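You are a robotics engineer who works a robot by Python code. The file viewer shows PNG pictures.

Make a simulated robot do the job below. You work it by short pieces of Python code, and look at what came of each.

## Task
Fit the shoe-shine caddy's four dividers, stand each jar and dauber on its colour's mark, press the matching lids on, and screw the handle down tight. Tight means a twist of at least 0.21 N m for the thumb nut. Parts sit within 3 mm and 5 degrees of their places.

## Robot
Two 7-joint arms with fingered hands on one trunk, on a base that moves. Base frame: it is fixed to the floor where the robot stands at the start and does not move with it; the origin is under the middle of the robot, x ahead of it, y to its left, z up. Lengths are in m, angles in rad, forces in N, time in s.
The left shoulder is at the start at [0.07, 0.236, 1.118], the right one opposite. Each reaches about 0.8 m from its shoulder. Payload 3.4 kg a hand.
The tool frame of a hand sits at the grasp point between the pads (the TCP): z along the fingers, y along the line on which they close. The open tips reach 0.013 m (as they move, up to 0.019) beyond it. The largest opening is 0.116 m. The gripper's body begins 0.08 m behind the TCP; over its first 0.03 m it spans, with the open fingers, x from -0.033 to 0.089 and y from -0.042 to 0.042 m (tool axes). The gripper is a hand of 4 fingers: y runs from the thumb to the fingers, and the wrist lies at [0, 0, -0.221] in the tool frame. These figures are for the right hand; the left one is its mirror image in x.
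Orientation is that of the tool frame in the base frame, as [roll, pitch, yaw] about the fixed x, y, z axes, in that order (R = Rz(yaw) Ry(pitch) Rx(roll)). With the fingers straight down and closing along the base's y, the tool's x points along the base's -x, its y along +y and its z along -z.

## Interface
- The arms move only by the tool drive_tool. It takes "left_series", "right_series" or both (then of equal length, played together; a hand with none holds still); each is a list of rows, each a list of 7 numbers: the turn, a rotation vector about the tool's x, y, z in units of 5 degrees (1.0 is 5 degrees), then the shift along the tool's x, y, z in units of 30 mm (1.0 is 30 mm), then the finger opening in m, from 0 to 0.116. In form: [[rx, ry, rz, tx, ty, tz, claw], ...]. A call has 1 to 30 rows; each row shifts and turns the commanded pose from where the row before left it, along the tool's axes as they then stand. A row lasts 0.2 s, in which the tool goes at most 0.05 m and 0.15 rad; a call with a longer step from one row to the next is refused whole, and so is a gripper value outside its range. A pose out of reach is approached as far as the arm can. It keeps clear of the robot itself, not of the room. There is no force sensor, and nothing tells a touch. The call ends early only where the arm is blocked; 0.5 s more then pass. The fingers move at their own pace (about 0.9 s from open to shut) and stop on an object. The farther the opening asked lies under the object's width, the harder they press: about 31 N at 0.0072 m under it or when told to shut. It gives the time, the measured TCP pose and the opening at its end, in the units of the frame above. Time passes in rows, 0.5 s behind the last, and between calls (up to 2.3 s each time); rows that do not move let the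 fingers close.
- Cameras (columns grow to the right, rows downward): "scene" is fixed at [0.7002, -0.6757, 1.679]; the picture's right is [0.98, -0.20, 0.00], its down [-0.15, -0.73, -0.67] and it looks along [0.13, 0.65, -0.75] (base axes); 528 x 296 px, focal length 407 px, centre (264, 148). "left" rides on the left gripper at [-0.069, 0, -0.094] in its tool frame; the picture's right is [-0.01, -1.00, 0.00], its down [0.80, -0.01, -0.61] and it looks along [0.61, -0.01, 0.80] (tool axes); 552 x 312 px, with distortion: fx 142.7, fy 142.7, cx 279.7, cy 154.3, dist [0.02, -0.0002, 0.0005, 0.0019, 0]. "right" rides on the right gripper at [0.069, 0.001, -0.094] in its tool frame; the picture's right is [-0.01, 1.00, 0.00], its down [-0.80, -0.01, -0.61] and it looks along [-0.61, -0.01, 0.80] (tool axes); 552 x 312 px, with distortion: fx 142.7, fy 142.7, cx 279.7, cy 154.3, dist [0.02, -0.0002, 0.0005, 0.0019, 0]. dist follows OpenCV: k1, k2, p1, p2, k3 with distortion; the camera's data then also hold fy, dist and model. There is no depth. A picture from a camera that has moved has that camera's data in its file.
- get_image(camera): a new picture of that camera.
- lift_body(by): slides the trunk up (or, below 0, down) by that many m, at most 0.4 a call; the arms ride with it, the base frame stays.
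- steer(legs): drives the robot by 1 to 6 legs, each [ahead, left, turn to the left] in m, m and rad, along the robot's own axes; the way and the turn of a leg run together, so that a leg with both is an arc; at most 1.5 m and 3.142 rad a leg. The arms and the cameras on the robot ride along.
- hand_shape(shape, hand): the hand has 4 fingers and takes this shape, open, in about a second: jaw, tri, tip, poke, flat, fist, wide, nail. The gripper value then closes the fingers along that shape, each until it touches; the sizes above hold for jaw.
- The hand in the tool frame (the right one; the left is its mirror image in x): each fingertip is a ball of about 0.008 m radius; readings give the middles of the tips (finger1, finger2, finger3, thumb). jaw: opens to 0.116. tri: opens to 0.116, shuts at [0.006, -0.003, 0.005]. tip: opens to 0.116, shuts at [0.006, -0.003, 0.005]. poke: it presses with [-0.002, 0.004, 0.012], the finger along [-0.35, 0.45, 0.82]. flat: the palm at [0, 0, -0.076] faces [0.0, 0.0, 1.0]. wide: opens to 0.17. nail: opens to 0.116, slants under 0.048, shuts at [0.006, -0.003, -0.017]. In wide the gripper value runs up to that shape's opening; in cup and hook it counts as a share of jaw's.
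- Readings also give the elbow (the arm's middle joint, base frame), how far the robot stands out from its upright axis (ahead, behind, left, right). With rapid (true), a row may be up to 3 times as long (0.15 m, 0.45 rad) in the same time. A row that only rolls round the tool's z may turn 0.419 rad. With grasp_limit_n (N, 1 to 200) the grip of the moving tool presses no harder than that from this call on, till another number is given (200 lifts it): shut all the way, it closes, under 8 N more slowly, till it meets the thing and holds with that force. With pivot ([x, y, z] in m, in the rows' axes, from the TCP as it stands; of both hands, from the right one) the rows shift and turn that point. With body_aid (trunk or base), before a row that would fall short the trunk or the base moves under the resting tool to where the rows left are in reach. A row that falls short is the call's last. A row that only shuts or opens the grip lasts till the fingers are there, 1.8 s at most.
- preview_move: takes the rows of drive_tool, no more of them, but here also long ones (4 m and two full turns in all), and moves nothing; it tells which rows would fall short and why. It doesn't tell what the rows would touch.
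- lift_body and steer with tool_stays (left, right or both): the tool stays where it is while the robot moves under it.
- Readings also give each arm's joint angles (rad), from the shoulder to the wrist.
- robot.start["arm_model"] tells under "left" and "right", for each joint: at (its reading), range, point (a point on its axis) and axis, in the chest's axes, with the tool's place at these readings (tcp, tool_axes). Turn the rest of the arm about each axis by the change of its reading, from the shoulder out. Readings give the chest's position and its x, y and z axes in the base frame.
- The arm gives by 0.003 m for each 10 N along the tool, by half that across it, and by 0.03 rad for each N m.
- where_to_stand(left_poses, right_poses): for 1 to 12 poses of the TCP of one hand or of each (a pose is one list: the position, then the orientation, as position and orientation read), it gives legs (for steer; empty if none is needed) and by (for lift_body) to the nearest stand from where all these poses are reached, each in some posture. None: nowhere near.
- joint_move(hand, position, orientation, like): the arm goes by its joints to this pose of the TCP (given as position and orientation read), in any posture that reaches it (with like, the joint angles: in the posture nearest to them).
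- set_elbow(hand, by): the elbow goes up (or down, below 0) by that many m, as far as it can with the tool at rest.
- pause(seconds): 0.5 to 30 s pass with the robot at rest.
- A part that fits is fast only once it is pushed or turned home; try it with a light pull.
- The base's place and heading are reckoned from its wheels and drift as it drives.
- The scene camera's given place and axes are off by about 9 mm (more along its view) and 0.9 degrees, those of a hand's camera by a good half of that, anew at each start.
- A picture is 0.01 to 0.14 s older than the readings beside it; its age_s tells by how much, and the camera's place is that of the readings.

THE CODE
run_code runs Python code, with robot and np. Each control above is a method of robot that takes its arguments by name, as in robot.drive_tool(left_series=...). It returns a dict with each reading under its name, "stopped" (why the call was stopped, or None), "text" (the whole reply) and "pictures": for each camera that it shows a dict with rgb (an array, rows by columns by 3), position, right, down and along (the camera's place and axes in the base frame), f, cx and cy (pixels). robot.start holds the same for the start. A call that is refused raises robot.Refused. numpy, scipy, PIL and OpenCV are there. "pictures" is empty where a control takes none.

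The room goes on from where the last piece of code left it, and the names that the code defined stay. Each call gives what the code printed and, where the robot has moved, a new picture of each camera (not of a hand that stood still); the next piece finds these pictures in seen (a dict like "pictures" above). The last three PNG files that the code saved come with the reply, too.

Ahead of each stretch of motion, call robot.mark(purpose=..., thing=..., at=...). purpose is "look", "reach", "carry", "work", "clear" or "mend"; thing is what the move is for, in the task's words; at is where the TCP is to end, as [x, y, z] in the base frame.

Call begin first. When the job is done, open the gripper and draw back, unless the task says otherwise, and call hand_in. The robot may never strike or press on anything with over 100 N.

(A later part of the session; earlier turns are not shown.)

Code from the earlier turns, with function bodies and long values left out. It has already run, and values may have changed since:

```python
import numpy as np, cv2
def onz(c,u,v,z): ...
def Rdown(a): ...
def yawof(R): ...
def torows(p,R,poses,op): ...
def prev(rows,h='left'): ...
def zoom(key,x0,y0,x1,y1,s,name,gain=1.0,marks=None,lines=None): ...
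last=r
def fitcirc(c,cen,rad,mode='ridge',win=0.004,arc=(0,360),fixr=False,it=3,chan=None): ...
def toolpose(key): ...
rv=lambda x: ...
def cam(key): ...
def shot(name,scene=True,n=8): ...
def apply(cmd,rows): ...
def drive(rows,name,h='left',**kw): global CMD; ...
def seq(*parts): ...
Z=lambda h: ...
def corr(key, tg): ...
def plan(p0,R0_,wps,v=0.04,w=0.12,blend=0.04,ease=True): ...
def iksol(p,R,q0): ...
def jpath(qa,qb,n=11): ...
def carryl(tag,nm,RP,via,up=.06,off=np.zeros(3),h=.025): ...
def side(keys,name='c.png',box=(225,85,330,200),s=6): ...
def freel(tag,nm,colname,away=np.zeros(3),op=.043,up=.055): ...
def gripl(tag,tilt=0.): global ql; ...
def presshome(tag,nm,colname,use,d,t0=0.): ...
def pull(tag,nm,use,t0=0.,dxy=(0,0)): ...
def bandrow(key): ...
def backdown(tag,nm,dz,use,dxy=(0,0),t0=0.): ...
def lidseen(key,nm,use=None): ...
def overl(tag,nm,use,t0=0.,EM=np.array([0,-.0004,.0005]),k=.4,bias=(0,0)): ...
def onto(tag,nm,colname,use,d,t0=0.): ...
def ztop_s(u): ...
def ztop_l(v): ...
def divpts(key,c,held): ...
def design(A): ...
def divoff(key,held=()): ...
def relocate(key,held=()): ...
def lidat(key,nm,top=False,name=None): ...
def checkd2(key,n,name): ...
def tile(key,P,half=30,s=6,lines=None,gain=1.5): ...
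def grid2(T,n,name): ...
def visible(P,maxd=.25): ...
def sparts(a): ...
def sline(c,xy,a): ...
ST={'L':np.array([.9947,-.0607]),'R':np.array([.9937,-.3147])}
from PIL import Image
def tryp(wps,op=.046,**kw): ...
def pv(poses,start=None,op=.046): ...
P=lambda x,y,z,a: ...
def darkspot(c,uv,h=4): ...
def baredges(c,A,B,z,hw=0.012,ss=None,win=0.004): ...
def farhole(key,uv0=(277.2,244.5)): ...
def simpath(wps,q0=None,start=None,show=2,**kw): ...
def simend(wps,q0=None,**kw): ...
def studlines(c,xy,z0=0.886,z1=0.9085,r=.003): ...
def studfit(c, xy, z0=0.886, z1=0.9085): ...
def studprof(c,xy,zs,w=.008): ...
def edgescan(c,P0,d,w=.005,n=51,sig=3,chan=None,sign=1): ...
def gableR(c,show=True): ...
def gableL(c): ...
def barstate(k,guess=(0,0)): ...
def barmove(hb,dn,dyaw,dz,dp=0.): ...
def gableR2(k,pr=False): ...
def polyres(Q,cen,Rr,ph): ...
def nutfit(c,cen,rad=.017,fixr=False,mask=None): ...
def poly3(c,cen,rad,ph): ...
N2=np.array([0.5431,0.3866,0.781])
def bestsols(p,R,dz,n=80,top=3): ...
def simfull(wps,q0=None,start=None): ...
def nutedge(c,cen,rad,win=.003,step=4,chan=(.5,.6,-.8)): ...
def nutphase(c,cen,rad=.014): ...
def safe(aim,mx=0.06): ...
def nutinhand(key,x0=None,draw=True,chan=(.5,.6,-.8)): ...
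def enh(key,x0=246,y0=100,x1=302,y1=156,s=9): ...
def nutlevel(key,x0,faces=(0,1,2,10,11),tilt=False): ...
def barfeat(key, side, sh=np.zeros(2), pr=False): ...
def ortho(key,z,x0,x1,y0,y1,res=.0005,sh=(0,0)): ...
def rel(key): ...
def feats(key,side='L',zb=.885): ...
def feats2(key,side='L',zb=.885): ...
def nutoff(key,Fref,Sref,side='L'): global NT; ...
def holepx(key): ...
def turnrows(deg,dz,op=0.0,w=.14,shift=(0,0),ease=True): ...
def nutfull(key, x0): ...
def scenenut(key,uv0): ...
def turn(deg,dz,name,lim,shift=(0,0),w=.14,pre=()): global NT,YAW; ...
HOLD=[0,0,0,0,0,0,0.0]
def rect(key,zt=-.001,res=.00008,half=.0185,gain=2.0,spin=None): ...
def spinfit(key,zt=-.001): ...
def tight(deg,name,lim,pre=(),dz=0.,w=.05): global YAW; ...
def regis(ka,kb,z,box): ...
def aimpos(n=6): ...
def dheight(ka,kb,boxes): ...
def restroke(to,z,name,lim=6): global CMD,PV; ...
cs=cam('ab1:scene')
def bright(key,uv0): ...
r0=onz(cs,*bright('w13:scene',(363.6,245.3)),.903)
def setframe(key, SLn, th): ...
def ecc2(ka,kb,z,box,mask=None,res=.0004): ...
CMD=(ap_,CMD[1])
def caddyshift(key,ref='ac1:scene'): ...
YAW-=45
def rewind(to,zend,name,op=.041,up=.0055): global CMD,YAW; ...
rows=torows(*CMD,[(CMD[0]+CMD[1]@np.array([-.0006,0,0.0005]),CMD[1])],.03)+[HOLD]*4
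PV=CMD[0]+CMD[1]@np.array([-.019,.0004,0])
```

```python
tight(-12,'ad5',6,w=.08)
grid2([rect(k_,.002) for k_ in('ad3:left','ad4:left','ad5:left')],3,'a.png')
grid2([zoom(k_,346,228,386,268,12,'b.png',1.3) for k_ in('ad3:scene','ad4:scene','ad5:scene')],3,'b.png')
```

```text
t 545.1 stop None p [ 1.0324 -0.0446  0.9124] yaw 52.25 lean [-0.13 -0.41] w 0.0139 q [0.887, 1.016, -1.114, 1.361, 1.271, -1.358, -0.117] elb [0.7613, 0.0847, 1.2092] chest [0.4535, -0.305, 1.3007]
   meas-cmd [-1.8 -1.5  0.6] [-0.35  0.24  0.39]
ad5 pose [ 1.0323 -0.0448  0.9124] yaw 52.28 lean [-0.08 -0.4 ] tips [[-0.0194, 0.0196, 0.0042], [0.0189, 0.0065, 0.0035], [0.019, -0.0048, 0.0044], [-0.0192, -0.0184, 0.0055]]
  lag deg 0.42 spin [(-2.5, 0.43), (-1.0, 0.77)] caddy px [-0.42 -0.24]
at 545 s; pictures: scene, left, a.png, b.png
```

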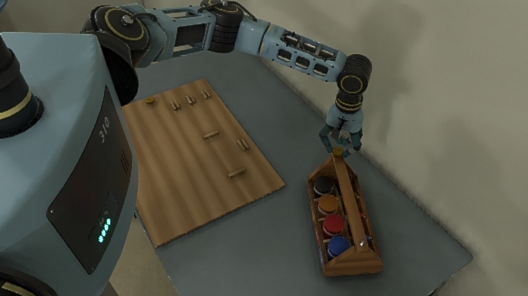

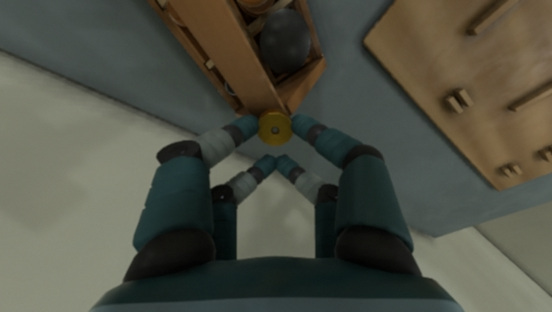

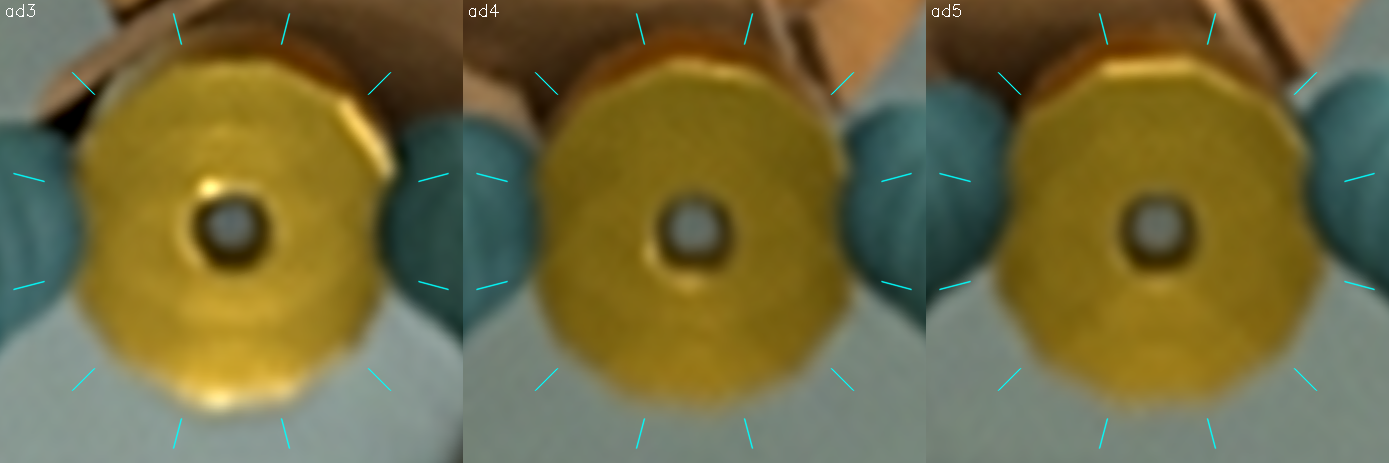

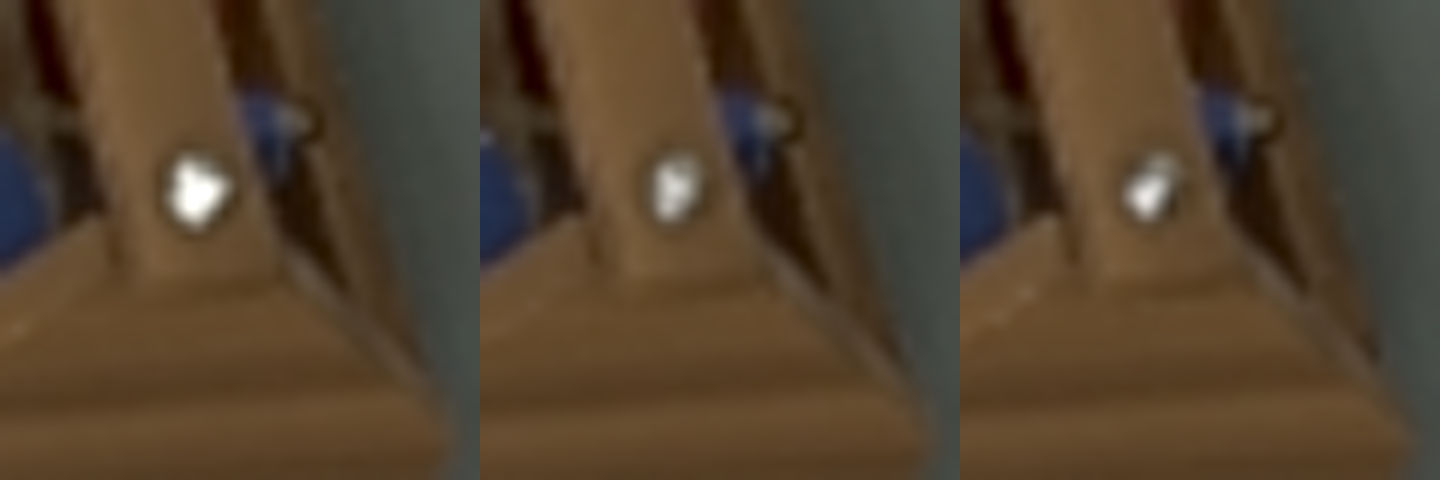

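```python
c=cam('ad5:left'); p,R=toolpose('ad5:left'); h=fitcirc(c,p+R@np.array([-.017,.001,.0014]),.003,mode='edge',win=.002,chan=[1,1,0])[0]; print(h,R.T@(h-p)); x=nutlevel('ad5:left',[-.017,.001,.001]); print(p+R@x[:3])
NL=(h[:2]+(p+R@x[:3])[:2])/2; print(NL)
R9=Rdown(90); tgp=np.r_[NL-(R9@np.array([-.019,.0004,0]))[:2],.9107]-np.array([-.0003,-.0004,.0007])
robot.mark(purpose='reach',thing='thumb nut',at=[float(a) for a in tgp])
Rm_=Rdown(71); mid=np.r_[NL-(Rm_@np.array([-.019,.0004,0]))[:2],CMD[0][2]]
rows=seq(('grip',.041),([(mid,Rm_),safe((tgp,R9))],.041,dict(v=.01,w=.14,blend=.003))); r=prev(rows)
if 'every row' in r['text']:
    drive(rows,'ae1'); YAW=450.; shot('ae1'); x=nutlevel('ae1:left',[-.019,.0004,0]); print(holepx('ae1:left'),spinfit('ae1:left'),caddyshift('ae1:scene'))
    grid2([rect(k_,.0) for k_ in('ad5:left','ae1:left')],2,'a.png')
```

```text
[ 1.0232 -0.0583  0.9111] [-0.0163  0.001   0.0014]
ad5:left nut [-16.8   1.    0.4] spin -2.8 res 0.05 35
[ 1.0228 -0.0587  0.9121]
[ 1.023  -0.0585]
preview: every row is in reach
left fingertips at the last pose, as now bent (base frame): [[1.042, -0.059, 0.905], [1.029, -0.021, 0.906], [1.017, -0.021, 0.906], [1.004, -0.059, 0.905]]
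t 548.0 stop None p [ 1.0221 -0.0399  0.9088] yaw 90.30 lean [-0.03 -0.4 ] w 0.0408 q [0.855, 1.054, -1.103, 1.415, 1.269, -1.347, 0.565] elb [0.7587, 0.0948, 1.2071] chest [0.4559, -0.3044, 1.2997]
   meas-cmd [-0.8 -0.8 -1.2] [-0.4   0.03  0.3 ]
ae1 pose [ 1.022  -0.0392  0.909 ] yaw 90.28 lean [-0.1  -0.34] tips [[-0.0191, 0.0281, 0.0042], [0.019, 0.029, 0.0055], [0.0188, -0.0281, 0.0056], [-0.0182, -0.029, 0.0053]]
ae1:left nut [-20.    0.2  -3.1] spin 2.7 res 0.07 35
[-17.38   0.24   1.8 ] [(4.5, 0.65), (3.0, 0.73)] [-0.32 -0.26]
at 548 s; pictures: scene, left, a.png
```

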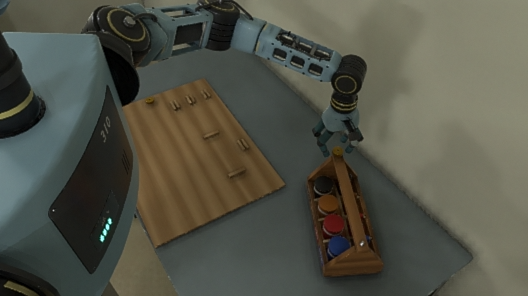

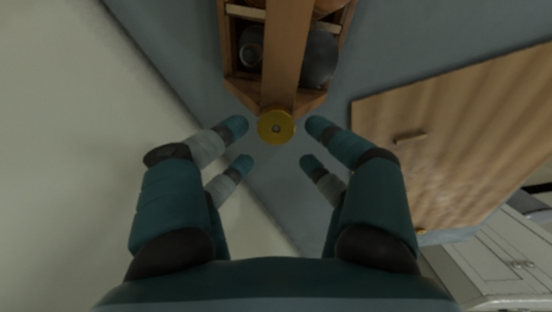

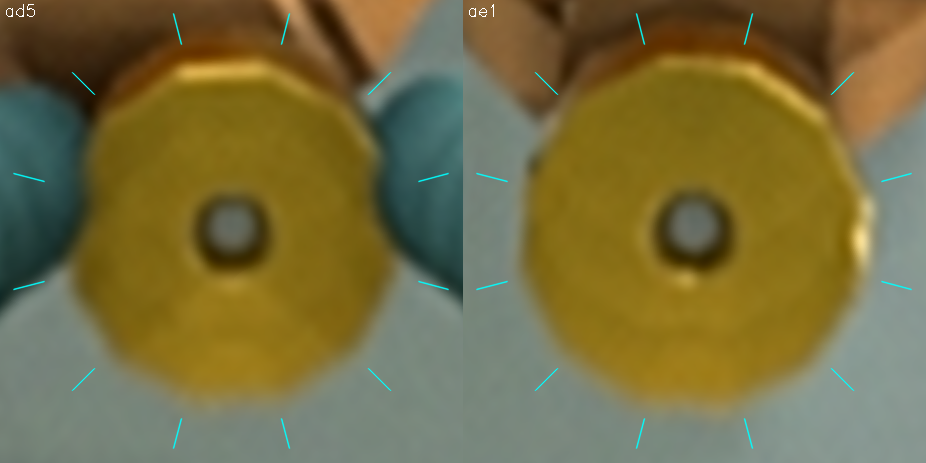

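```python
robot.mark(purpose='work',thing='thumb nut',at=[1.022,-0.04,0.9105])
rows=torows(*CMD,[(CMD[0]+CMD[1]@np.array([-.0004,0,-0.0012]),CMD[1])],.03)+[HOLD]*4
drive(rows,'ae2',grasp_limit_n=30); shot('ae2'); x=nutlevel('ae2:left',[-.019,.0004,-.001]); print(holepx('ae2:left'),spinfit('ae2:left'),caddyshift('ae2:scene'))
PV=CMD[0]+CMD[1]@np.array([-.019,.0003,0]); print(PV)
tight(-10,'ae3',30,w=.04,pre=[HOLD]*2); print(holepx('ae3:left'))
grid2([rect(k_,-.001) for k_ in('ae1:left','ae2:left','ae3:left')],3,'a.png')
```

```text
t 549.9 stop None p [ 1.0228 -0.0389  0.9099] yaw 90.24 lean [-0.03 -0.4 ] w 0.0132 q [0.857, 1.054, -1.103, 1.417, 1.269, -1.351, 0.562] elb [0.7571, 0.0976, 1.2042] chest [0.4558, -0.3043, 1.2997]
   meas-cmd [-0.1  0.6 -1.3] [-0.4   0.03  0.24]
ae2 pose [ 1.0231 -0.0389  0.9103] yaw 90.25 lean [-0.14 -0.32] tips [[-0.0189, 0.0194, 0.004], [0.02, 0.0054, 0.0043], [0.0189, -0.0052, 0.004], [-0.018, -0.0174, 0.0033]]
ae2:left nut [-20.4   0.4  -2.3] spin 2.9 res 0.06 35
[-18.26   0.44   1.8 ] [(7.5, 0.6), (6.5, 0.95)] [-0.34 -0.28]
[ 1.0232 -0.0585  0.9112]
t 552.2 stop None p [ 1.0264 -0.0395  0.9088] yaw 80.62 lean [-0.18 -0.2 ] w 0.0145 q [0.866, 1.044, -1.108, 1.401, 1.269, -1.354, 0.391] elb [0.7584, 0.0907, 1.2064] chest [0.4565, -0.3026, 1.3005]
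   meas-cmd [ 0.2  0.2 -2.4] [-0.2   0.19  0.61]
ae3 pose [ 1.0269 -0.0396  0.909 ] yaw 80.58 lean [-0.21 -0.21] tips [[-0.0189, 0.0194, 0.004], [0.02, 0.0054, 0.0043], [0.0189, -0.0052, 0.004], [-0.0197, -0.0159, 0.0028]]
  lag deg 0.58 spin [(-0.5, 0.78), (8.5, 0.33)] caddy px [-0.62 -0.13]
[-18.14   1.06   1.8 ]
at 552 s; pictures: scene, left, a.png
```

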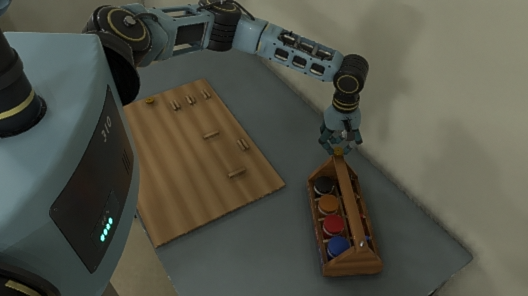

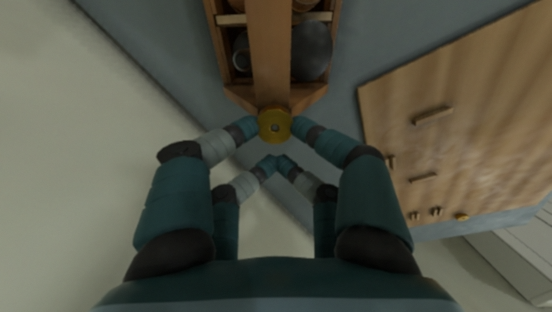

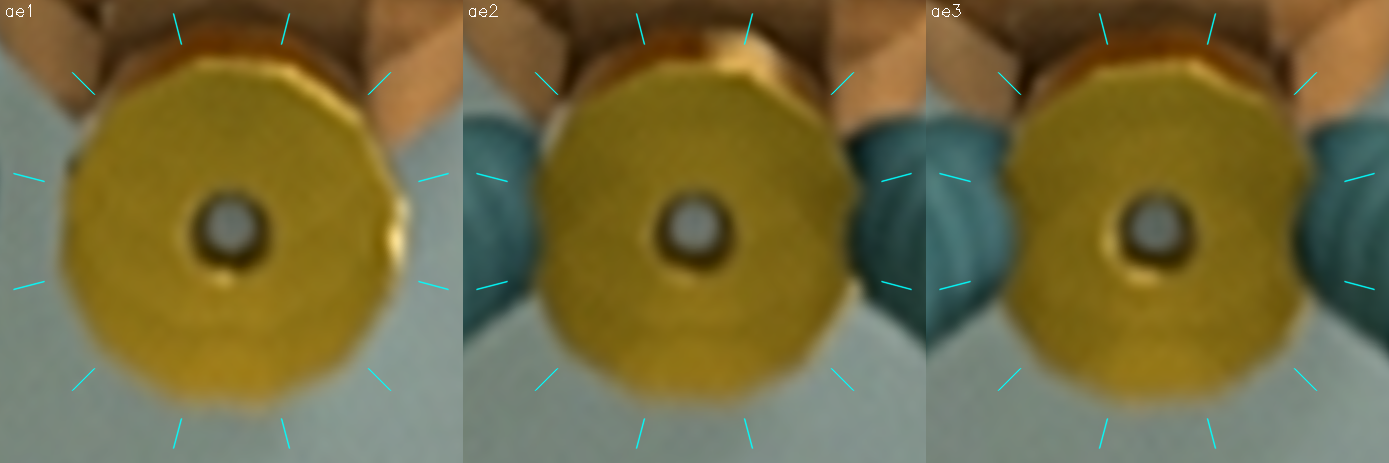

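```python
def twist(deg,name,n=3,dz=0.,lim=200):
    global YAW
    rows=turnrows(deg,dz,w=np.radians(abs(deg))/n*1.001,ease=False); r=robot.preview_move(left_series=rows); assert 'every row' in r['text'],r['text']
    robot.mark(purpose='work',thing='thumb nut',at=[float(a) for a in apply(CMD,rows)[0]])
    q0=last['left_joint angles']; drive(rows,name,grasp_limit_n=lim); YAW+=deg; shot(name); p,R=toolpose(name+':left')
    print('  lag deg',round((yawof(R)-yawof(CMD[1])+180)%360-180,2),'spin',spinfit(name+':left'),'caddy px',caddyshift(name+':scene'),'hole',holepx(name+':left'),'t',last['time'])
twist(-13,'ae4',dz=.0012)
grid2([rect(k_,-.001) for k_ in('ae2:left','ae3:left','ae4:left')],3,'a.png')
```

```text
t 553.3 stop None p [ 1.0303 -0.0405  0.9106] yaw 67.67 lean [-0.19 -0.23] w 0.0145 q [0.88, 1.028, -1.114, 1.377, 1.269, -1.36, 0.157] elb [0.7637, 0.0903, 1.2036] chest [0.4573, -0.3045, 1.3006]
   meas-cmd [-0.1  0.4 -1.8] [-0.23  0.19  0.67]
ae4 pose [ 1.031  -0.0407  0.9115] yaw 67.73 lean [-0.28 -0.26] tips [[-0.0189, 0.0194, 0.004], [0.02, 0.0054, 0.0043], [0.0193, -0.004, 0.0039], [-0.0197, -0.0159, 0.0028]]
  lag deg 0.73 spin [(-9.5, 0.9), (-4.0, 0.54)] caddy px [-0.57 -0.03] hole [-18.19   1.16   1.8 ] t 553.3
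at 553 s; pictures: scene, left, a.png
```

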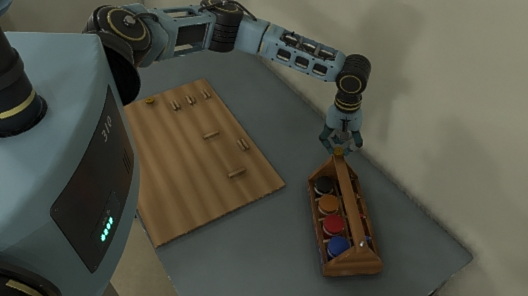

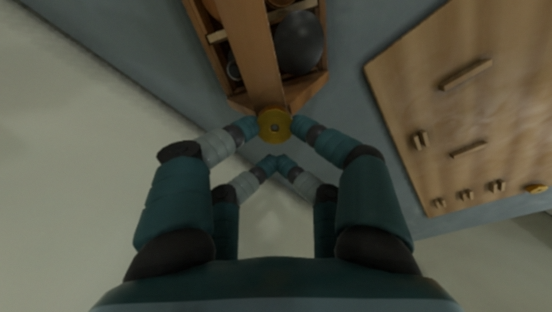

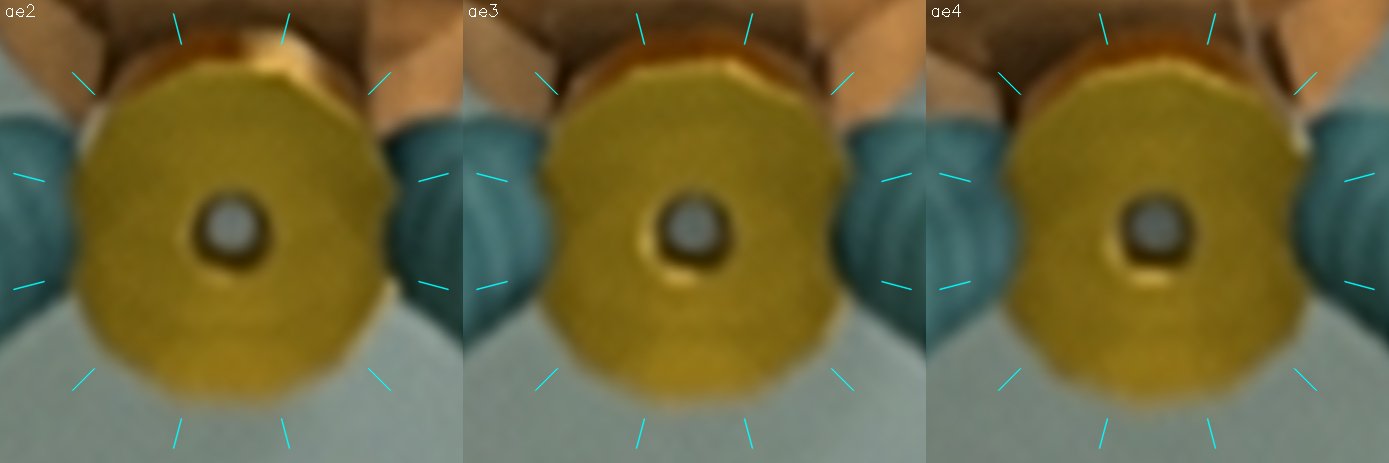

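```python
twist(-12,'ae5',dz=.0003)
grid2([rect(k_,-.001) for k_ in('ae3:left','ae4:left','ae5:left')],3,'a.png')
```

```text
t 554.4 stop None p [ 1.0351 -0.0429  0.9111] yaw 55.98 lean [-0.11  0.  ] w 0.0145 q [0.892, 1.018, -1.121, 1.363, 1.264, -1.361, -0.051] elb [0.7622, 0.0868, 1.2071] chest [0.4574, -0.305, 1.3007]
   meas-cmd [ 1.2 -0.2 -1.6] [0.   0.11 0.98]
ae5 pose [ 1.0351 -0.042   0.9109] yaw 55.98 lean [-0.19  0.09] tips [[-0.0189, 0.0194, 0.004], [0.02, 0.0054, 0.0043], [0.0193, -0.004, 0.0039], [-0.0194, -0.0169, 0.0028]]
  lag deg 0.98 spin [(-14.5, 0.76), (12.5, 0.73)] caddy px [-0.73 -0.11] hole [-18.96   1.33   1.8 ] t 554.4
at 554 s; pictures: scene, left, a.png
```

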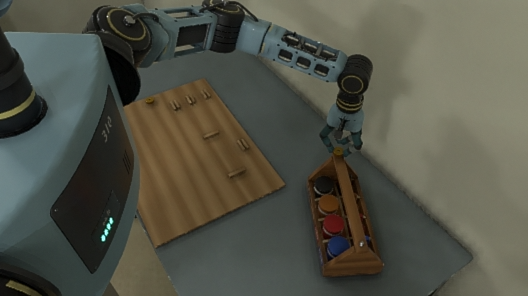

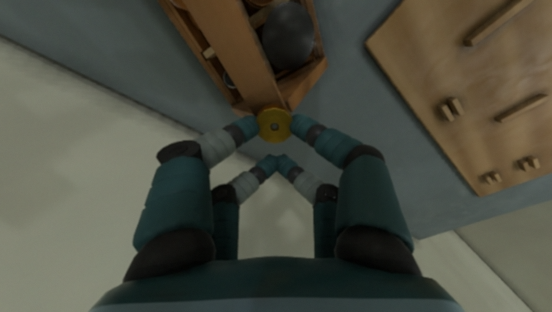

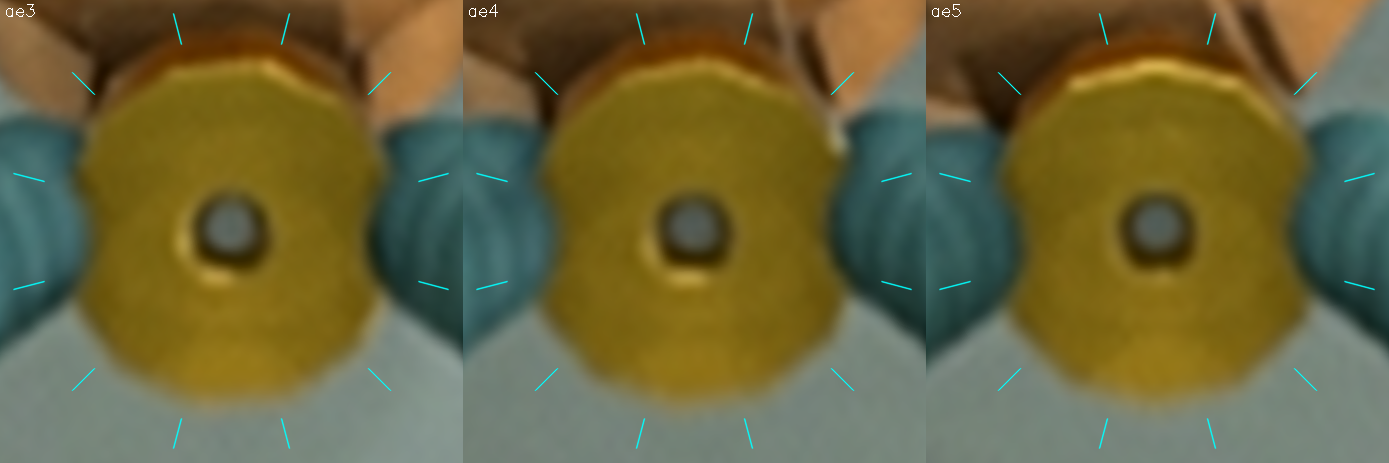

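```python
robot.mark(purpose='clear',thing='thumb nut',at=[float(a) for a in CMD[0]+Z(.025)])
drive([[0,0,0,0,0,0,.043]],'ae6',grasp_limit_n=9); shot('ae6'); print(spinfit('ae6:left'),caddyshift('ae6:scene'))
def camrot(ka,kb):
    # turn of the hand between two pictures, from the far table and board
    A_=ortho(ka,.7666,.70,.90,-.06,.22,.001).mean(2); B_=ortho(kb,.7666,.70,.90,-.06,.22,.001).mean(2); m=((A_>0)&(B_>0)).astype(np.uint8); m=cv2.erode(m,np.ones((15,15),np.uint8)); W=np.eye(2,3,dtype=np.float32)
    cc,W=cv2.findTransformECC(A_,B_,W,cv2.MOTION_EUCLIDEAN,(3,200,1e-7),m,3); return np.degrees(np.arctan2(W[1,0],W[0,0])),W[:,2],cc
print(yawof(toolpose('ae5:left')[1]),yawof(toolpose('ae6:left')[1]),camrot('ae5:left','ae6:left'))
grid2([rect(k_,-.001) for k_ in('ae5:left','ae6:left')],2,'a.png')
```

```text
t 555.8 stop None p [ 1.0327 -0.0429  0.912 ] yaw 55.41 lean [-0.28 -0.15] w 0.0429 q [0.895, 1.018, -1.119, 1.363, 1.269, -1.367, -0.061] elb [0.7622, 0.0868, 1.2071] chest [0.4542, -0.3047, 1.2988]
   meas-cmd [-1.2 -0.2 -0.7] [-0.15  0.29  0.4 ]
ae6 pose [ 1.0332 -0.0416  0.9125] yaw 55.42 lean [-0.27 -0.05] tips [[-0.0191, 0.0304, 0.0032], [0.019, 0.0295, 0.004], [0.0184, -0.0292, 0.0047], [-0.0185, -0.029, 0.0053]]
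[(13.5, 0.56), (13.5, 0.7)] [-0.65 -0.08]
55.98058338348399 55.42167546478023 (np.float32(-0.07054806), array([-0.1583, -0.1372], dtype=float32), 0.9606036006622032)
at 556 s; pictures: scene, left, a.png
```

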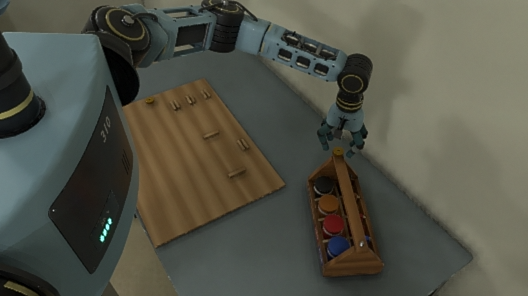

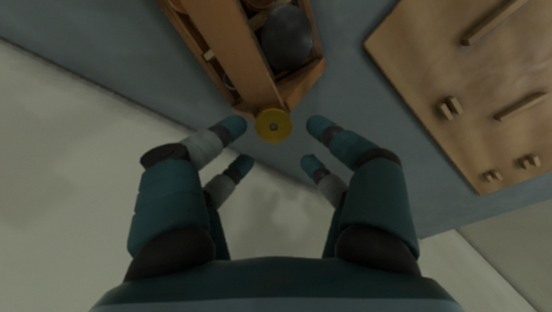

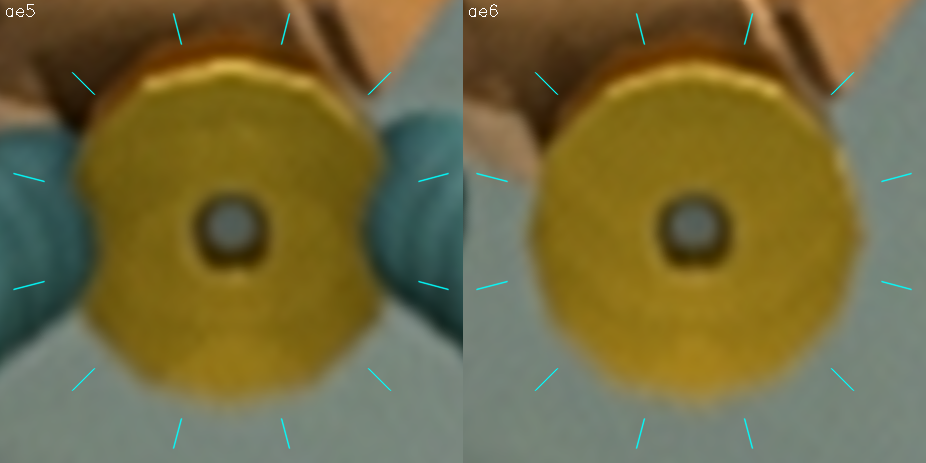

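```python
r1=onz(cs,*bright('ae6:scene',(361.9,243.9)),.903); print(r1-r0)
SRn=ST['R']+(r1-r0)[:2]; print(SRn)
R2=Rdown(342); g2=N2+.019*R2[:,0]; print(g2)
up=(CMD[0]+Z(.022),CMD[1])
for vias in ([P(0.90,0.0,0.925,400),P(0.80,0.09,0.83,382),P(0.66,0.27,0.825,358)],[P(0.92,0.03,0.90,400),P(0.80,0.18,0.83,378)]):
    trip=[up]+vias+[(g2+Z(.03),R2),(g2,R2),(g2+Z(.04),R2),P(.68,.20,.825,390),P(.79,-.03,.83,440),P(.87,-.20,.93,490),P(.97,-.31,.935,540),P(.975,-.31,.913,540),P(.99,-.29,.913,420),P(1.0,-.33,.913,300),P(.98,-.32,.913,235)]
    simfull(trip); pv(trip)
```

```text
[-0.0025  0.0042  0.    ]
[ 0.9912 -0.3105]
[0.5612 0.3807 0.781 ]
    [ 1.03 -0.04  0.93] 55 [ 0.93  1.03 -1.11  1.38  1.28 -1.42 -0.06] e 0.0002 step 0.03
    [0.9  0.   0.92] 40 [ 0.69  1.52 -1.16  1.96  1.34 -1.16 -0.14] e 0.0002 step 0.09
    [0.8  0.09 0.83] 22 [ 0.45  1.68 -1.42  1.92  1.25 -0.64 -0.53] e 0.0002 step 0.09
    [0.66 0.27 0.82] 358 [ 0.77  1.88 -2.15  1.57  2.35 -0.3  -2.33] e 0.0002 step 0.22
    [0.56 0.38 0.81] 342 [ 1.98  2.36 -2.43  0.93  1.67 -0.95 -2.98] e 0.0226 step 0.74
    [0.56 0.38 0.78] 342 [ 2.09  2.36 -2.52  0.84  1.63 -0.91 -2.98] e 0.0226 step 0.74
    [0.56 0.38 0.82] 342 [ 1.98  2.4  -2.34  0.97  1.59 -1.   -2.96] e 0.0226 step 0.74
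    [0.68 0.2  0.82] 30 [ 1.84  2.46 -2.44  1.83  1.13 -0.99 -1.2 ] e 0.0226 step 0.74
    [ 0.79 -0.03  0.83] 80 [ 1.57  1.42 -2.53  2.12  0.93 -0.8   1.04] e 0.1419 step 0.86
    [ 0.87 -0.2   0.93] 130 [ 1.64  0.92 -2.14  2.06  1.34 -1.1   2.13] e 0.1419 step 0.86
    [ 0.97 -0.31  0.94] 180 [ 1.53  0.46 -1.96  1.44  1.58 -1.16  2.8 ] e 0.1419 step 0.86
    [ 0.98 -0.31  0.91] 180 [ 1.48  0.44 -1.97  1.37  1.57 -1.13  2.77] e 0.1419 step 0.86
    [ 0.99 -0.29  0.91] 60 [ 1.48  0.48 -1.96  1.35  1.58 -1.13  0.61] e 0.1419 step 0.86
    [ 1.   -0.33  0.91] 300 [ 1.44  0.33 -1.92  1.17  1.61 -1.16 -1.52] e 0.1419 step 0.86
    [ 0.98 -0.32  0.91] 235 [ 1.46  0.4  -1.94  1.31  1.57 -1.15 -2.57] e 0.1419 step 0.86
15 left hand would fall short: row 6, 10, 11, 12, 13 (row 6: joint 7 at its end (1 is at the shoulder); short by 0.018 m and 0.0 rad; another posture of the arm reaches the last pose; with body_aid the robot looks for a place from which the rows are in reach)
    [ 1.03 -0.04  0.93] 55 [ 0.93  1.03 -1.11  1.38  1.28 -1.42 -0.06] e 0.0002 step 0.03
    [0.92 0.03 0.9 ] 40 [ 0.67  1.47 -1.17  1.8   1.36 -1.11 -0.27] e 0.0002 step 0.08
    [0.8  0.18 0.83] 18 [ 0.43  1.72 -1.47  1.67  1.66 -0.53 -1.1 ] e 0.0002 step 0.11
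    [0.56 0.38 0.81] 342 [ 0.95  1.75 -2.55  1.22  2.84 -0.4  -2.98] e 0.0645 step 0.19
    [0.56 0.38 0.78] 342 [ 0.92  1.72 -2.55  1.25  2.84 -0.33 -2.98] e 0.0725 step 0.19
    [0.56 0.38 0.82] 342 [ 0.96  1.76 -2.55  1.2   2.84 -0.43 -2.98] e 0.0725 step 0.19
    [0.68 0.2  0.82] 30 [-0.25  1.87 -1.29  1.82  2.62 -0.04 -1.77] e 0.0725 step 0.24
    [ 0.79 -0.03  0.83] 80 [-1.13  2.55 -0.25  2.14  2.84  0.2  -0.28] e 0.0725 step 0.24
    [ 0.87 -0.2   0.93] 130 [-0.92  2.55  0.02  2.06  2.84 -0.19  0.78] e 0.1087 step 0.24
    [ 0.97 -0.31  0.94] 180 [-1.13  2.55  0.36  1.69  2.84 -0.42  1.72] e 0.1578 step 0.24
    [ 0.98 -0.31  0.91] 180 [-1.13  2.55  0.38  1.65  2.84 -0.39  1.68] e 0.1658 step 0.24
    [ 0.99 -0.29  0.91] 60 [-1.13  2.55  0.36  1.6   2.84 -0.42 -0.43] e 0.1658 step 0.24
    [ 1.   -0.33  0.91] 300 [-1.13  2.55  0.67  1.81  1.82 -0.72 -1.41] e 0.1910 step 1.04
    [ 0.98 -0.32  0.91] 235 [-1.13  2.55  0.66  1.84  1.79 -0.72 -2.51] e 0.1910 step 1.04
14 left hand would fall short: row 5, 9, 10, 11, 12 (row 5: joint 7 at its end (1 is at the shoulder); short by 0.018 m and 0.0 rad; another posture of the arm reaches the last pose; with body_aid the robot looks for a place from which the rows are in reach)
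at 556 s; pictures: scene
```

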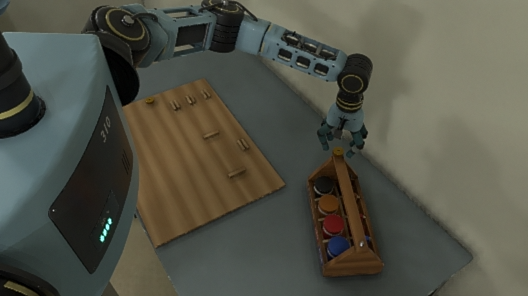

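```python
SRn=np.array([.9912,-.3105])
tail=[P(.87,-.20,.93,490),P(.97,-.31,.935,540),P(.975,-.31,.913,540),P(.99,-.29,.913,420),P(1.0,-.33,.913,300),P(.98,-.32,.913,235)]
for yw,vias in ((342,[P(0.90,-0.03,0.925,398),P(0.78,0.0,0.83,380),P(0.62,0.15,0.82,358)]),(342,[P(0.90,-0.02,0.925,398),P(0.78,0.04,0.83,380),P(0.62,0.22,0.82,358)]),(312,[P(0.90,-0.02,0.925,395),P(0.78,0.03,0.83,370),P(0.63,0.18,0.82,338)])):
    R2=Rdown(yw); g2=N2+.019*R2[:,0]
    trip=[up]+vias+[(g2+Z(.03),R2),(g2,R2),(g2+Z(.035),R2),(vias[2][0],Rdown(yw+45)),P(.77,-.05,.83,445)]+tail
    simfull(trip[:11]); pv(trip)
qa=simfull([up,P(0.90,0.0,0.925,415)]); R2=Rdown(432); g2=N2+.019*R2[:,0]
qb,e=iksol(g2+Z(.045),R2,np.array([-0.29,1.29,-1.87,0.67,0.88,0.79,0.86])); print(np.round(qb,2),e); jpath(qa,qb)
```

```text
[ 1.03 -0.04  0.93] 55 [ 0.93  1.03 -1.11  1.38  1.28 -1.42 -0.06] e 0.0002 step 0.03
    [ 0.9  -0.03  0.92] 38 [ 0.72  1.45 -1.16  1.99  1.29 -1.21 -0.09] e 0.0002 step 0.10
    [0.78 0.   0.83] 20 [ 0.45  1.57 -1.41  2.12  0.93 -0.81 -0.16] e 0.0002 step 0.10
    [0.62 0.15 0.82] 358 [ 0.41  1.87 -1.95  2.02  0.23 -0.19 -0.13] e 0.0002 step 0.11
    [0.56 0.38 0.81] 342 [ 0.34  1.43 -2.55  0.93  1.    0.77 -0.77] e 0.0002 step 0.27
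    [0.56 0.38 0.78] 342 [ 0.17  1.27 -2.54  0.76  1.17  0.83 -0.74] e 0.0002 step 0.27
    [0.56 0.38 0.82] 342 [ 0.36  1.46 -2.55  0.95  0.97  0.76 -0.77] e 0.0002 step 0.27
    [0.62 0.15 0.82] 27 [ 0.67  1.91 -2.15  2.02  0.56 -0.22 -0.02] e 0.0002 step 0.27
    [ 0.77 -0.05  0.83] 85 [ 1.07  1.44 -2.04  2.19  0.83 -0.89  1.2 ] e 0.0002 step 0.27
    [ 0.87 -0.2   0.93] 130 [ 1.27  1.   -1.73  2.06  1.22 -1.29  2.07] e 0.0002 step 0.27
    [ 0.97 -0.31  0.94] 180 [ 1.27  0.51 -1.59  1.44  1.33 -1.37  2.77] e 0.0002 step 0.27
15 every row is in reach
    [ 1.03 -0.04  0.93] 55 [ 0.93  1.03 -1.11  1.38  1.28 -1.42 -0.06] e 0.0002 step 0.03
    [ 0.9  -0.02  0.92] 38 [ 0.71  1.47 -1.16  1.98  1.3  -1.19 -0.11] e 0.0002 step 0.10
    [0.78 0.04 0.83] 20 [ 0.44  1.64 -1.43  2.06  1.02 -0.7  -0.29] e 0.0002 step 0.10
    [0.62 0.22 0.82] 358 [ 0.16  1.84 -1.8   1.79  0.9   0.07 -0.75] e 0.0002 step 0.10
    [0.56 0.38 0.81] 342 [-0.15  1.48 -1.93  0.93  0.82  0.72 -0.71] e 0.0002 step 0.14
    [0.56 0.38 0.78] 342 [-0.17  1.34 -1.94  0.76  0.84  0.74 -0.66] e 0.0002 step 0.14
    [0.56 0.38 0.82] 342 [-0.15  1.5  -1.93  0.95  0.82  0.72 -0.72] e 0.0002 step 0.14
    [0.62 0.22 0.82] 27 [ 0.12  1.84 -1.76  1.79  0.97  0.08 -0.31] e 0.0002 step 0.14
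    [ 0.77 -0.05  0.83] 85 [ 1.01  1.45 -1.97  2.19  0.83 -0.89  1.19] e 0.0002 step 0.17
    [ 0.87 -0.2   0.93] 130 [ 1.22  1.01 -1.67  2.06  1.21 -1.32  2.06] e 0.0002 step 0.17
    [ 0.97 -0.31  0.94] 180 [ 1.23  0.51 -1.54  1.44  1.29 -1.4   2.76] e 0.0002 step 0.17
15 every row is in reach
    [ 1.03 -0.04  0.93] 55 [ 0.93  1.03 -1.11  1.38  1.28 -1.42 -0.06] e 0.0002 step 0.03
    [ 0.9  -0.02  0.92] 35 [ 0.71  1.47 -1.17  1.98  1.3  -1.19 -0.17] e 0.0002 step 0.10
    [0.78 0.03 0.83] 10 [ 0.45  1.63 -1.42  2.08  1.   -0.73 -0.43] e 0.0002 step 0.10
    [0.63 0.18 0.82] 338 [ 0.35  1.87 -1.89  1.92  0.53 -0.09 -0.76] e 0.0002 step 0.10
    [0.56 0.37 0.81] 312 [ 0.37  1.46 -2.55  0.99  0.99  0.73 -1.33] e 0.0002 step 0.16
    [0.56 0.37 0.78] 312 [ 0.22  1.3  -2.54  0.84  1.16  0.79 -1.32] e 0.0002 step 0.16
    [0.56 0.37 0.82] 312 [ 0.4   1.49 -2.55  1.01  0.96  0.72 -1.33] e 0.0002 step 0.16
    [0.63 0.18 0.82] 357 [ 0.36  1.87 -1.9   1.92  0.55 -0.09 -0.45] e 0.0002 step 0.16
    [ 0.77 -0.05  0.83] 85 [ 0.81  1.45 -1.77  2.19  0.82 -0.91  1.17] e 0.0002 step 0.16
    [ 0.87 -0.2   0.93] 130 [ 1.05  1.01 -1.49  2.06  1.16 -1.39  2.03] e 0.0002 step 0.16
    [ 0.97 -0.31  0.94] 180 [ 1.11  0.5  -1.37  1.44  1.18 -1.49  2.73] e 0.0002 step 0.16
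15 every row is in reach
    [ 1.03 -0.04  0.93] 55 [ 0.93  1.03 -1.11  1.38  1.28 -1.42 -0.06] e 0.0002 step 0.03
    [0.9  0.   0.92] 55 [ 0.69  1.51 -1.15  1.96  1.34 -1.16  0.12] e 0.0002 step 0.09
[-0.3   1.42 -1.88  0.77  0.87  0.84  0.89] 0.00016651911760961043
   0.0 [0.9   0.    0.925] zaxis [-0.  0. -1.] lowest 0.912 elbow [0.68 0.16 1.27]
   0.1 [0.893 0.036 0.87 ] zaxis [ 0.03  0.   -1.  ] lowest 0.855 elbow [0.67 0.16 1.27]
   0.2 [0.875 0.081 0.82 ] zaxis [ 0.06  0.03 -1.  ] lowest 0.803 elbow [0.67 0.16 1.26]
   0.3 [0.847 0.131 0.78 ] zaxis [ 0.09  0.07 -0.99] lowest 0.76 elbow [0.67 0.16 1.25]
   0.4 [0.811 0.185 0.751] zaxis [ 0.11  0.11 -0.99] lowest 0.728 elbow [0.66 0.17 1.25]
   0.5 [0.769 0.237 0.736] zaxis [ 0.14  0.14 -0.98] lowest 0.71 elbow [0.65 0.17 1.24]
   0.6 [0.724 0.286 0.733] zaxis [ 0.15  0.16 -0.98] lowest 0.706 elbow [0.65 0.17 1.24]
   0.7 [0.678 0.328 0.743] zaxis [ 0.15  0.15 -0.98] lowest 0.716 elbow [0.64 0.17 1.24]
   0.8 [0.633 0.362 0.762] zaxis [ 0.13  0.12 -0.98] lowest 0.738 elbow [0.63 0.17 1.24]
   0.9 [0.59  0.388 0.79 ] zaxis [ 0.08  0.07 -0.99] lowest 0.77 elbow [0.62 0.17 1.24]
   1.0 [0.549 0.405 0.826] zaxis [-0.  0. -1.] lowest 0.813 elbow [0.61 0.17 1.24]
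at 556 s; pictures: scene
```

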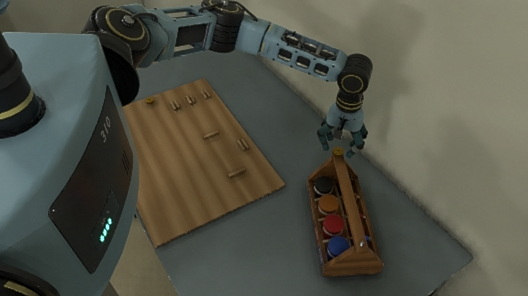

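```python
YW2=402; R2=Rdown(YW2); g2=N2+.0192*R2[:,0]
vias=[P(0.90,-0.02,0.928,412),P(0.78,0.04,0.835,409),P(0.62,0.22,0.825,405)]
wps=[(CMD[0]+Z(.024),CMD[1])]+vias+[(g2+Z(.03),R2)]
simfull(wps+[(g2,R2)])
rows=seq((wps,.047,dict(v=.045,w=.12,blend=.06))); c_=apply(CMD,rows); print(len(rows))
back=[(g2,R2),(g2+Z(.035),R2),P(.62,.22,.82,432),P(.77,-.05,.83,480),P(.87,-.20,.93,515),P(.97,-.31,.935,540),P(.975,-.31,.913,540),P(.99,-.29,.913,420),P(1.0,-.33,.913,300),P(.98,-.32,.913,235)]
more=torows(*c_,back,.047); r=robot.preview_move(left_series=(rows+more)[:30]); print(r['text'].split('\n')[0])
ps=plan(*CMD,wps,v=.045,w=.12,blend=.06); print(np.round([q for q,_ in ps[:4]],3))
if 'every row' in r['text']:
    robot.mark(purpose='reach',thing='thumb nut',at=[float(a) for a in g2])
    drive(rows,'af1'); shot('af1'); k='af1:left'; c=cam(k); p,R=toolpose(k); f=nutfit(c,N2,.0142); h=fitcirc(c,f[0],.0032,mode='edge',win=.002,chan=[1,1,0]); print(f,R.T@(f[0]-p),R.T@(h[0]-p),caddyshift('af1:scene','ae6:scene'))
    grid2([tile(k,f[0],22,14,[poly3(c,f[0],.0142,f[2])],1.3),tile(k,f[0],22,14,None,1.3)],2,'a.png')
    zoom('af1:scene',285,135,400,290,7,'b.png',1.4)
```

```text
[ 1.03 -0.04  0.94] 55 [ 0.93  1.03 -1.11  1.39  1.28 -1.42 -0.06] e 0.0002 step 0.03
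    [ 0.9  -0.02  0.93] 52 [ 0.7   1.47 -1.15  1.99  1.31 -1.2   0.13] e 0.0002 step 0.10
    [0.78 0.04 0.84] 49 [ 0.44  1.66 -1.42  2.08  1.03 -0.71  0.21] e 0.0002 step 0.10
    [0.62 0.22 0.82] 45 [ 0.08  1.85 -1.74  1.81  1.01  0.09 -0.02] e 0.0002 step 0.10
    [0.56 0.4  0.81] 42 [-0.34  1.39 -1.77  0.74  0.78  0.8   0.41] e 0.0002 step 0.18
    [0.56 0.4  0.78] 42 [-0.34  1.22 -1.79  0.5   0.76  0.85  0.5 ] e 0.0002 step 0.18
20
every row is in reach
[[ 1.029 -0.042  0.935]
 [ 0.985 -0.034  0.934]
 [ 0.942 -0.027  0.93 ]
 [ 0.901 -0.016  0.919]]
t 560.3 stop None p [0.5532 0.3975 0.8092] yaw 42.46 lean [-0.2  -0.54] w 0.0469 q [-0.377, 1.375, -1.735, 0.726, 0.784, 0.812, 0.421] elb [0.6079, 0.1698, 1.2272] chest [0.4544, -0.3031, 1.301]
   meas-cmd [-4.2 -1.9 -1.8] [-0.54  0.2   0.46]
af1 pose [0.5541 0.3975 0.81  ] yaw 42.54 lean [-0.18 -0.44] tips [[-0.0192, 0.032, 0.0044], [0.0194, 0.0314, 0.0037], [0.0186, -0.031, 0.0053], [-0.0193, -0.0316, 0.0055]]
(array([0.5435, 0.386 , 0.781 ]), np.float64(0.014158689022027143), np.float64(27.135623637675586), np.float64(9.119104128340293e-05), 90) [-0.0153  0.0012  0.0292] [-0.0149  0.0012  0.0292] [-0.01  0.02]
at 560 s; pictures: scene, left, a.png, b.png
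```

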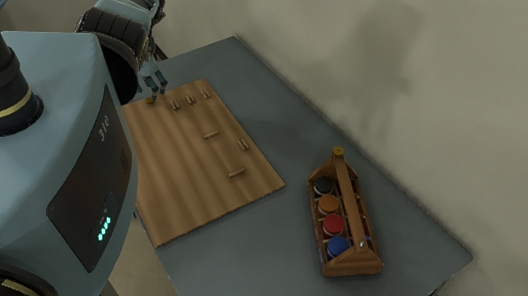

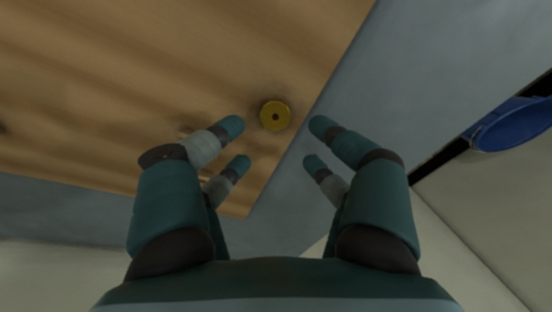

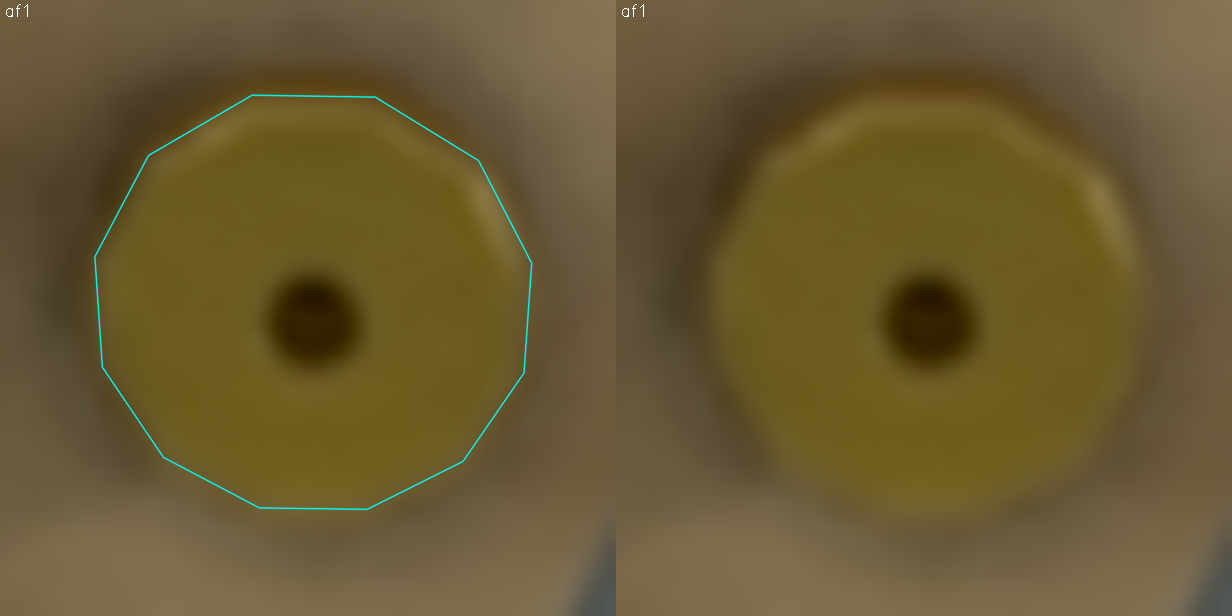

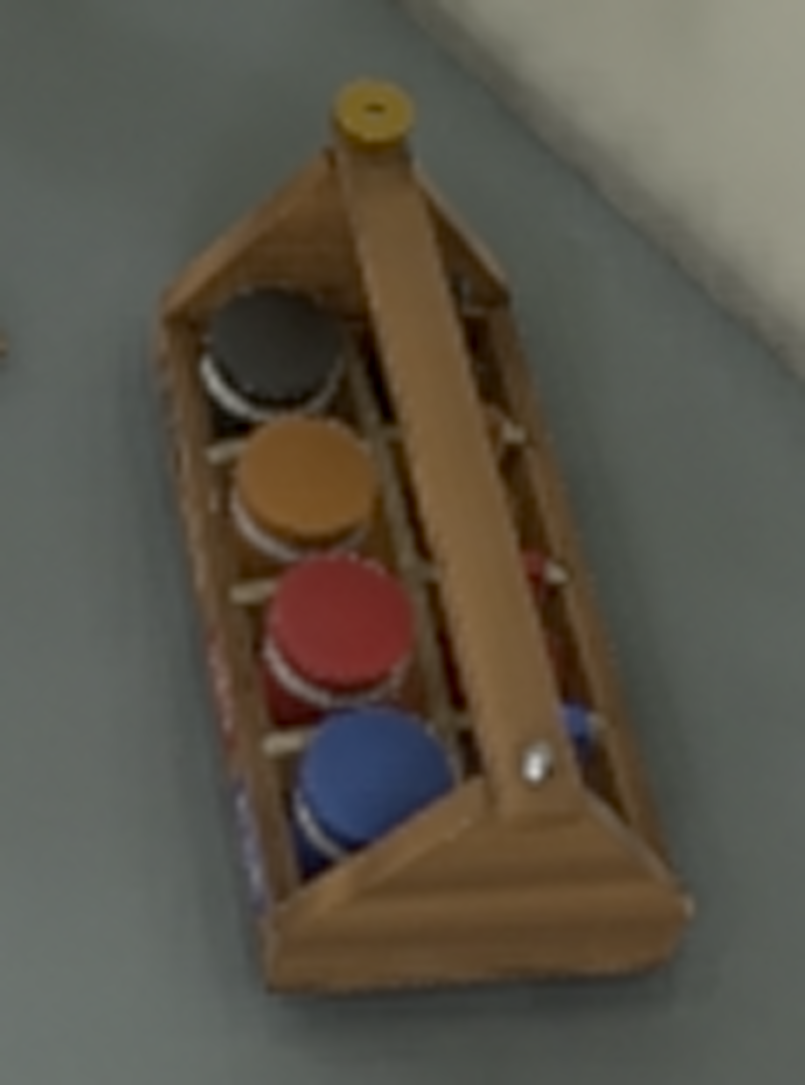

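```python
ap_=aimpos(); print(np.round((ap_-CMD[0])*1000,1)); CMD=(ap_,CMD[1])
n2=(f[0]+h[0])/2; RN=Rdown(42.1); tg=(np.r_[n2[:2]+0.0192*RN[:2,0],0.7812],RN); aim=safe(corr('af1:left',tg)); print(aim[0]-CMD[0])
rows=seq(([(aim[0]+Z(.018),aim[1]),aim],.044,dict(v=.012,blend=.006))); r=prev(rows)
if 'every row' in r['text']:
    drive(rows,'af2'); shot('af2',scene=False); k='af2:left'; c=cam(k); p,R=toolpose(k); f=nutfit(c,N2,.0142); h=fitcirc(c,f[0],.0032,mode='edge',win=.002,chan=[1,1,0]); print(f,R.T@(f[0]-p),R.T@(h[0]-p))
    zoom(k,217,85,337,175,8,'l.png',1.3)
```

```text
[-3.3 -2.9 -0.7]
[ 0.0038  0.0015 -0.0288]
preview: every row is in reach
left fingertips at the last pose, as now bent (base frame): [[0.565, 0.361, 0.776], [0.593, 0.387, 0.777], [0.551, 0.434, 0.777], [0.522, 0.409, 0.776]]
t 561.9 stop None p [0.5573 0.398  0.7808] yaw 42.06 lean [-0.27  0.04] w 0.0439 q [-0.358, 1.23, -1.742, 0.515, 0.73, 0.833, 0.503] elb [0.5915, 0.1616, 1.1907] chest [0.4544, -0.3033, 1.301]
   meas-cmd [-0.6 -0.1 -0.7] [-0.4   0.45  0.5 ]
af2 pose [0.5574 0.3978 0.7814] yaw 41.96 lean [-0.21  0.02] tips [[-0.0192, 0.0296, 0.0036], [0.0193, 0.0302, 0.0039], [0.0195, -0.0303, 0.0042], [-0.0187, -0.03, 0.0049]]
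(array([0.5427, 0.386 , 0.781 ]), np.float64(0.01419219723421174), np.float64(27.162021300548755), np.float64(7.689480320015058e-05), 90) [-0.0188 -0.0011  0.0005] [-0.0185 -0.0011  0.0005]
at 562 s; pictures: scene, left, l.png
```

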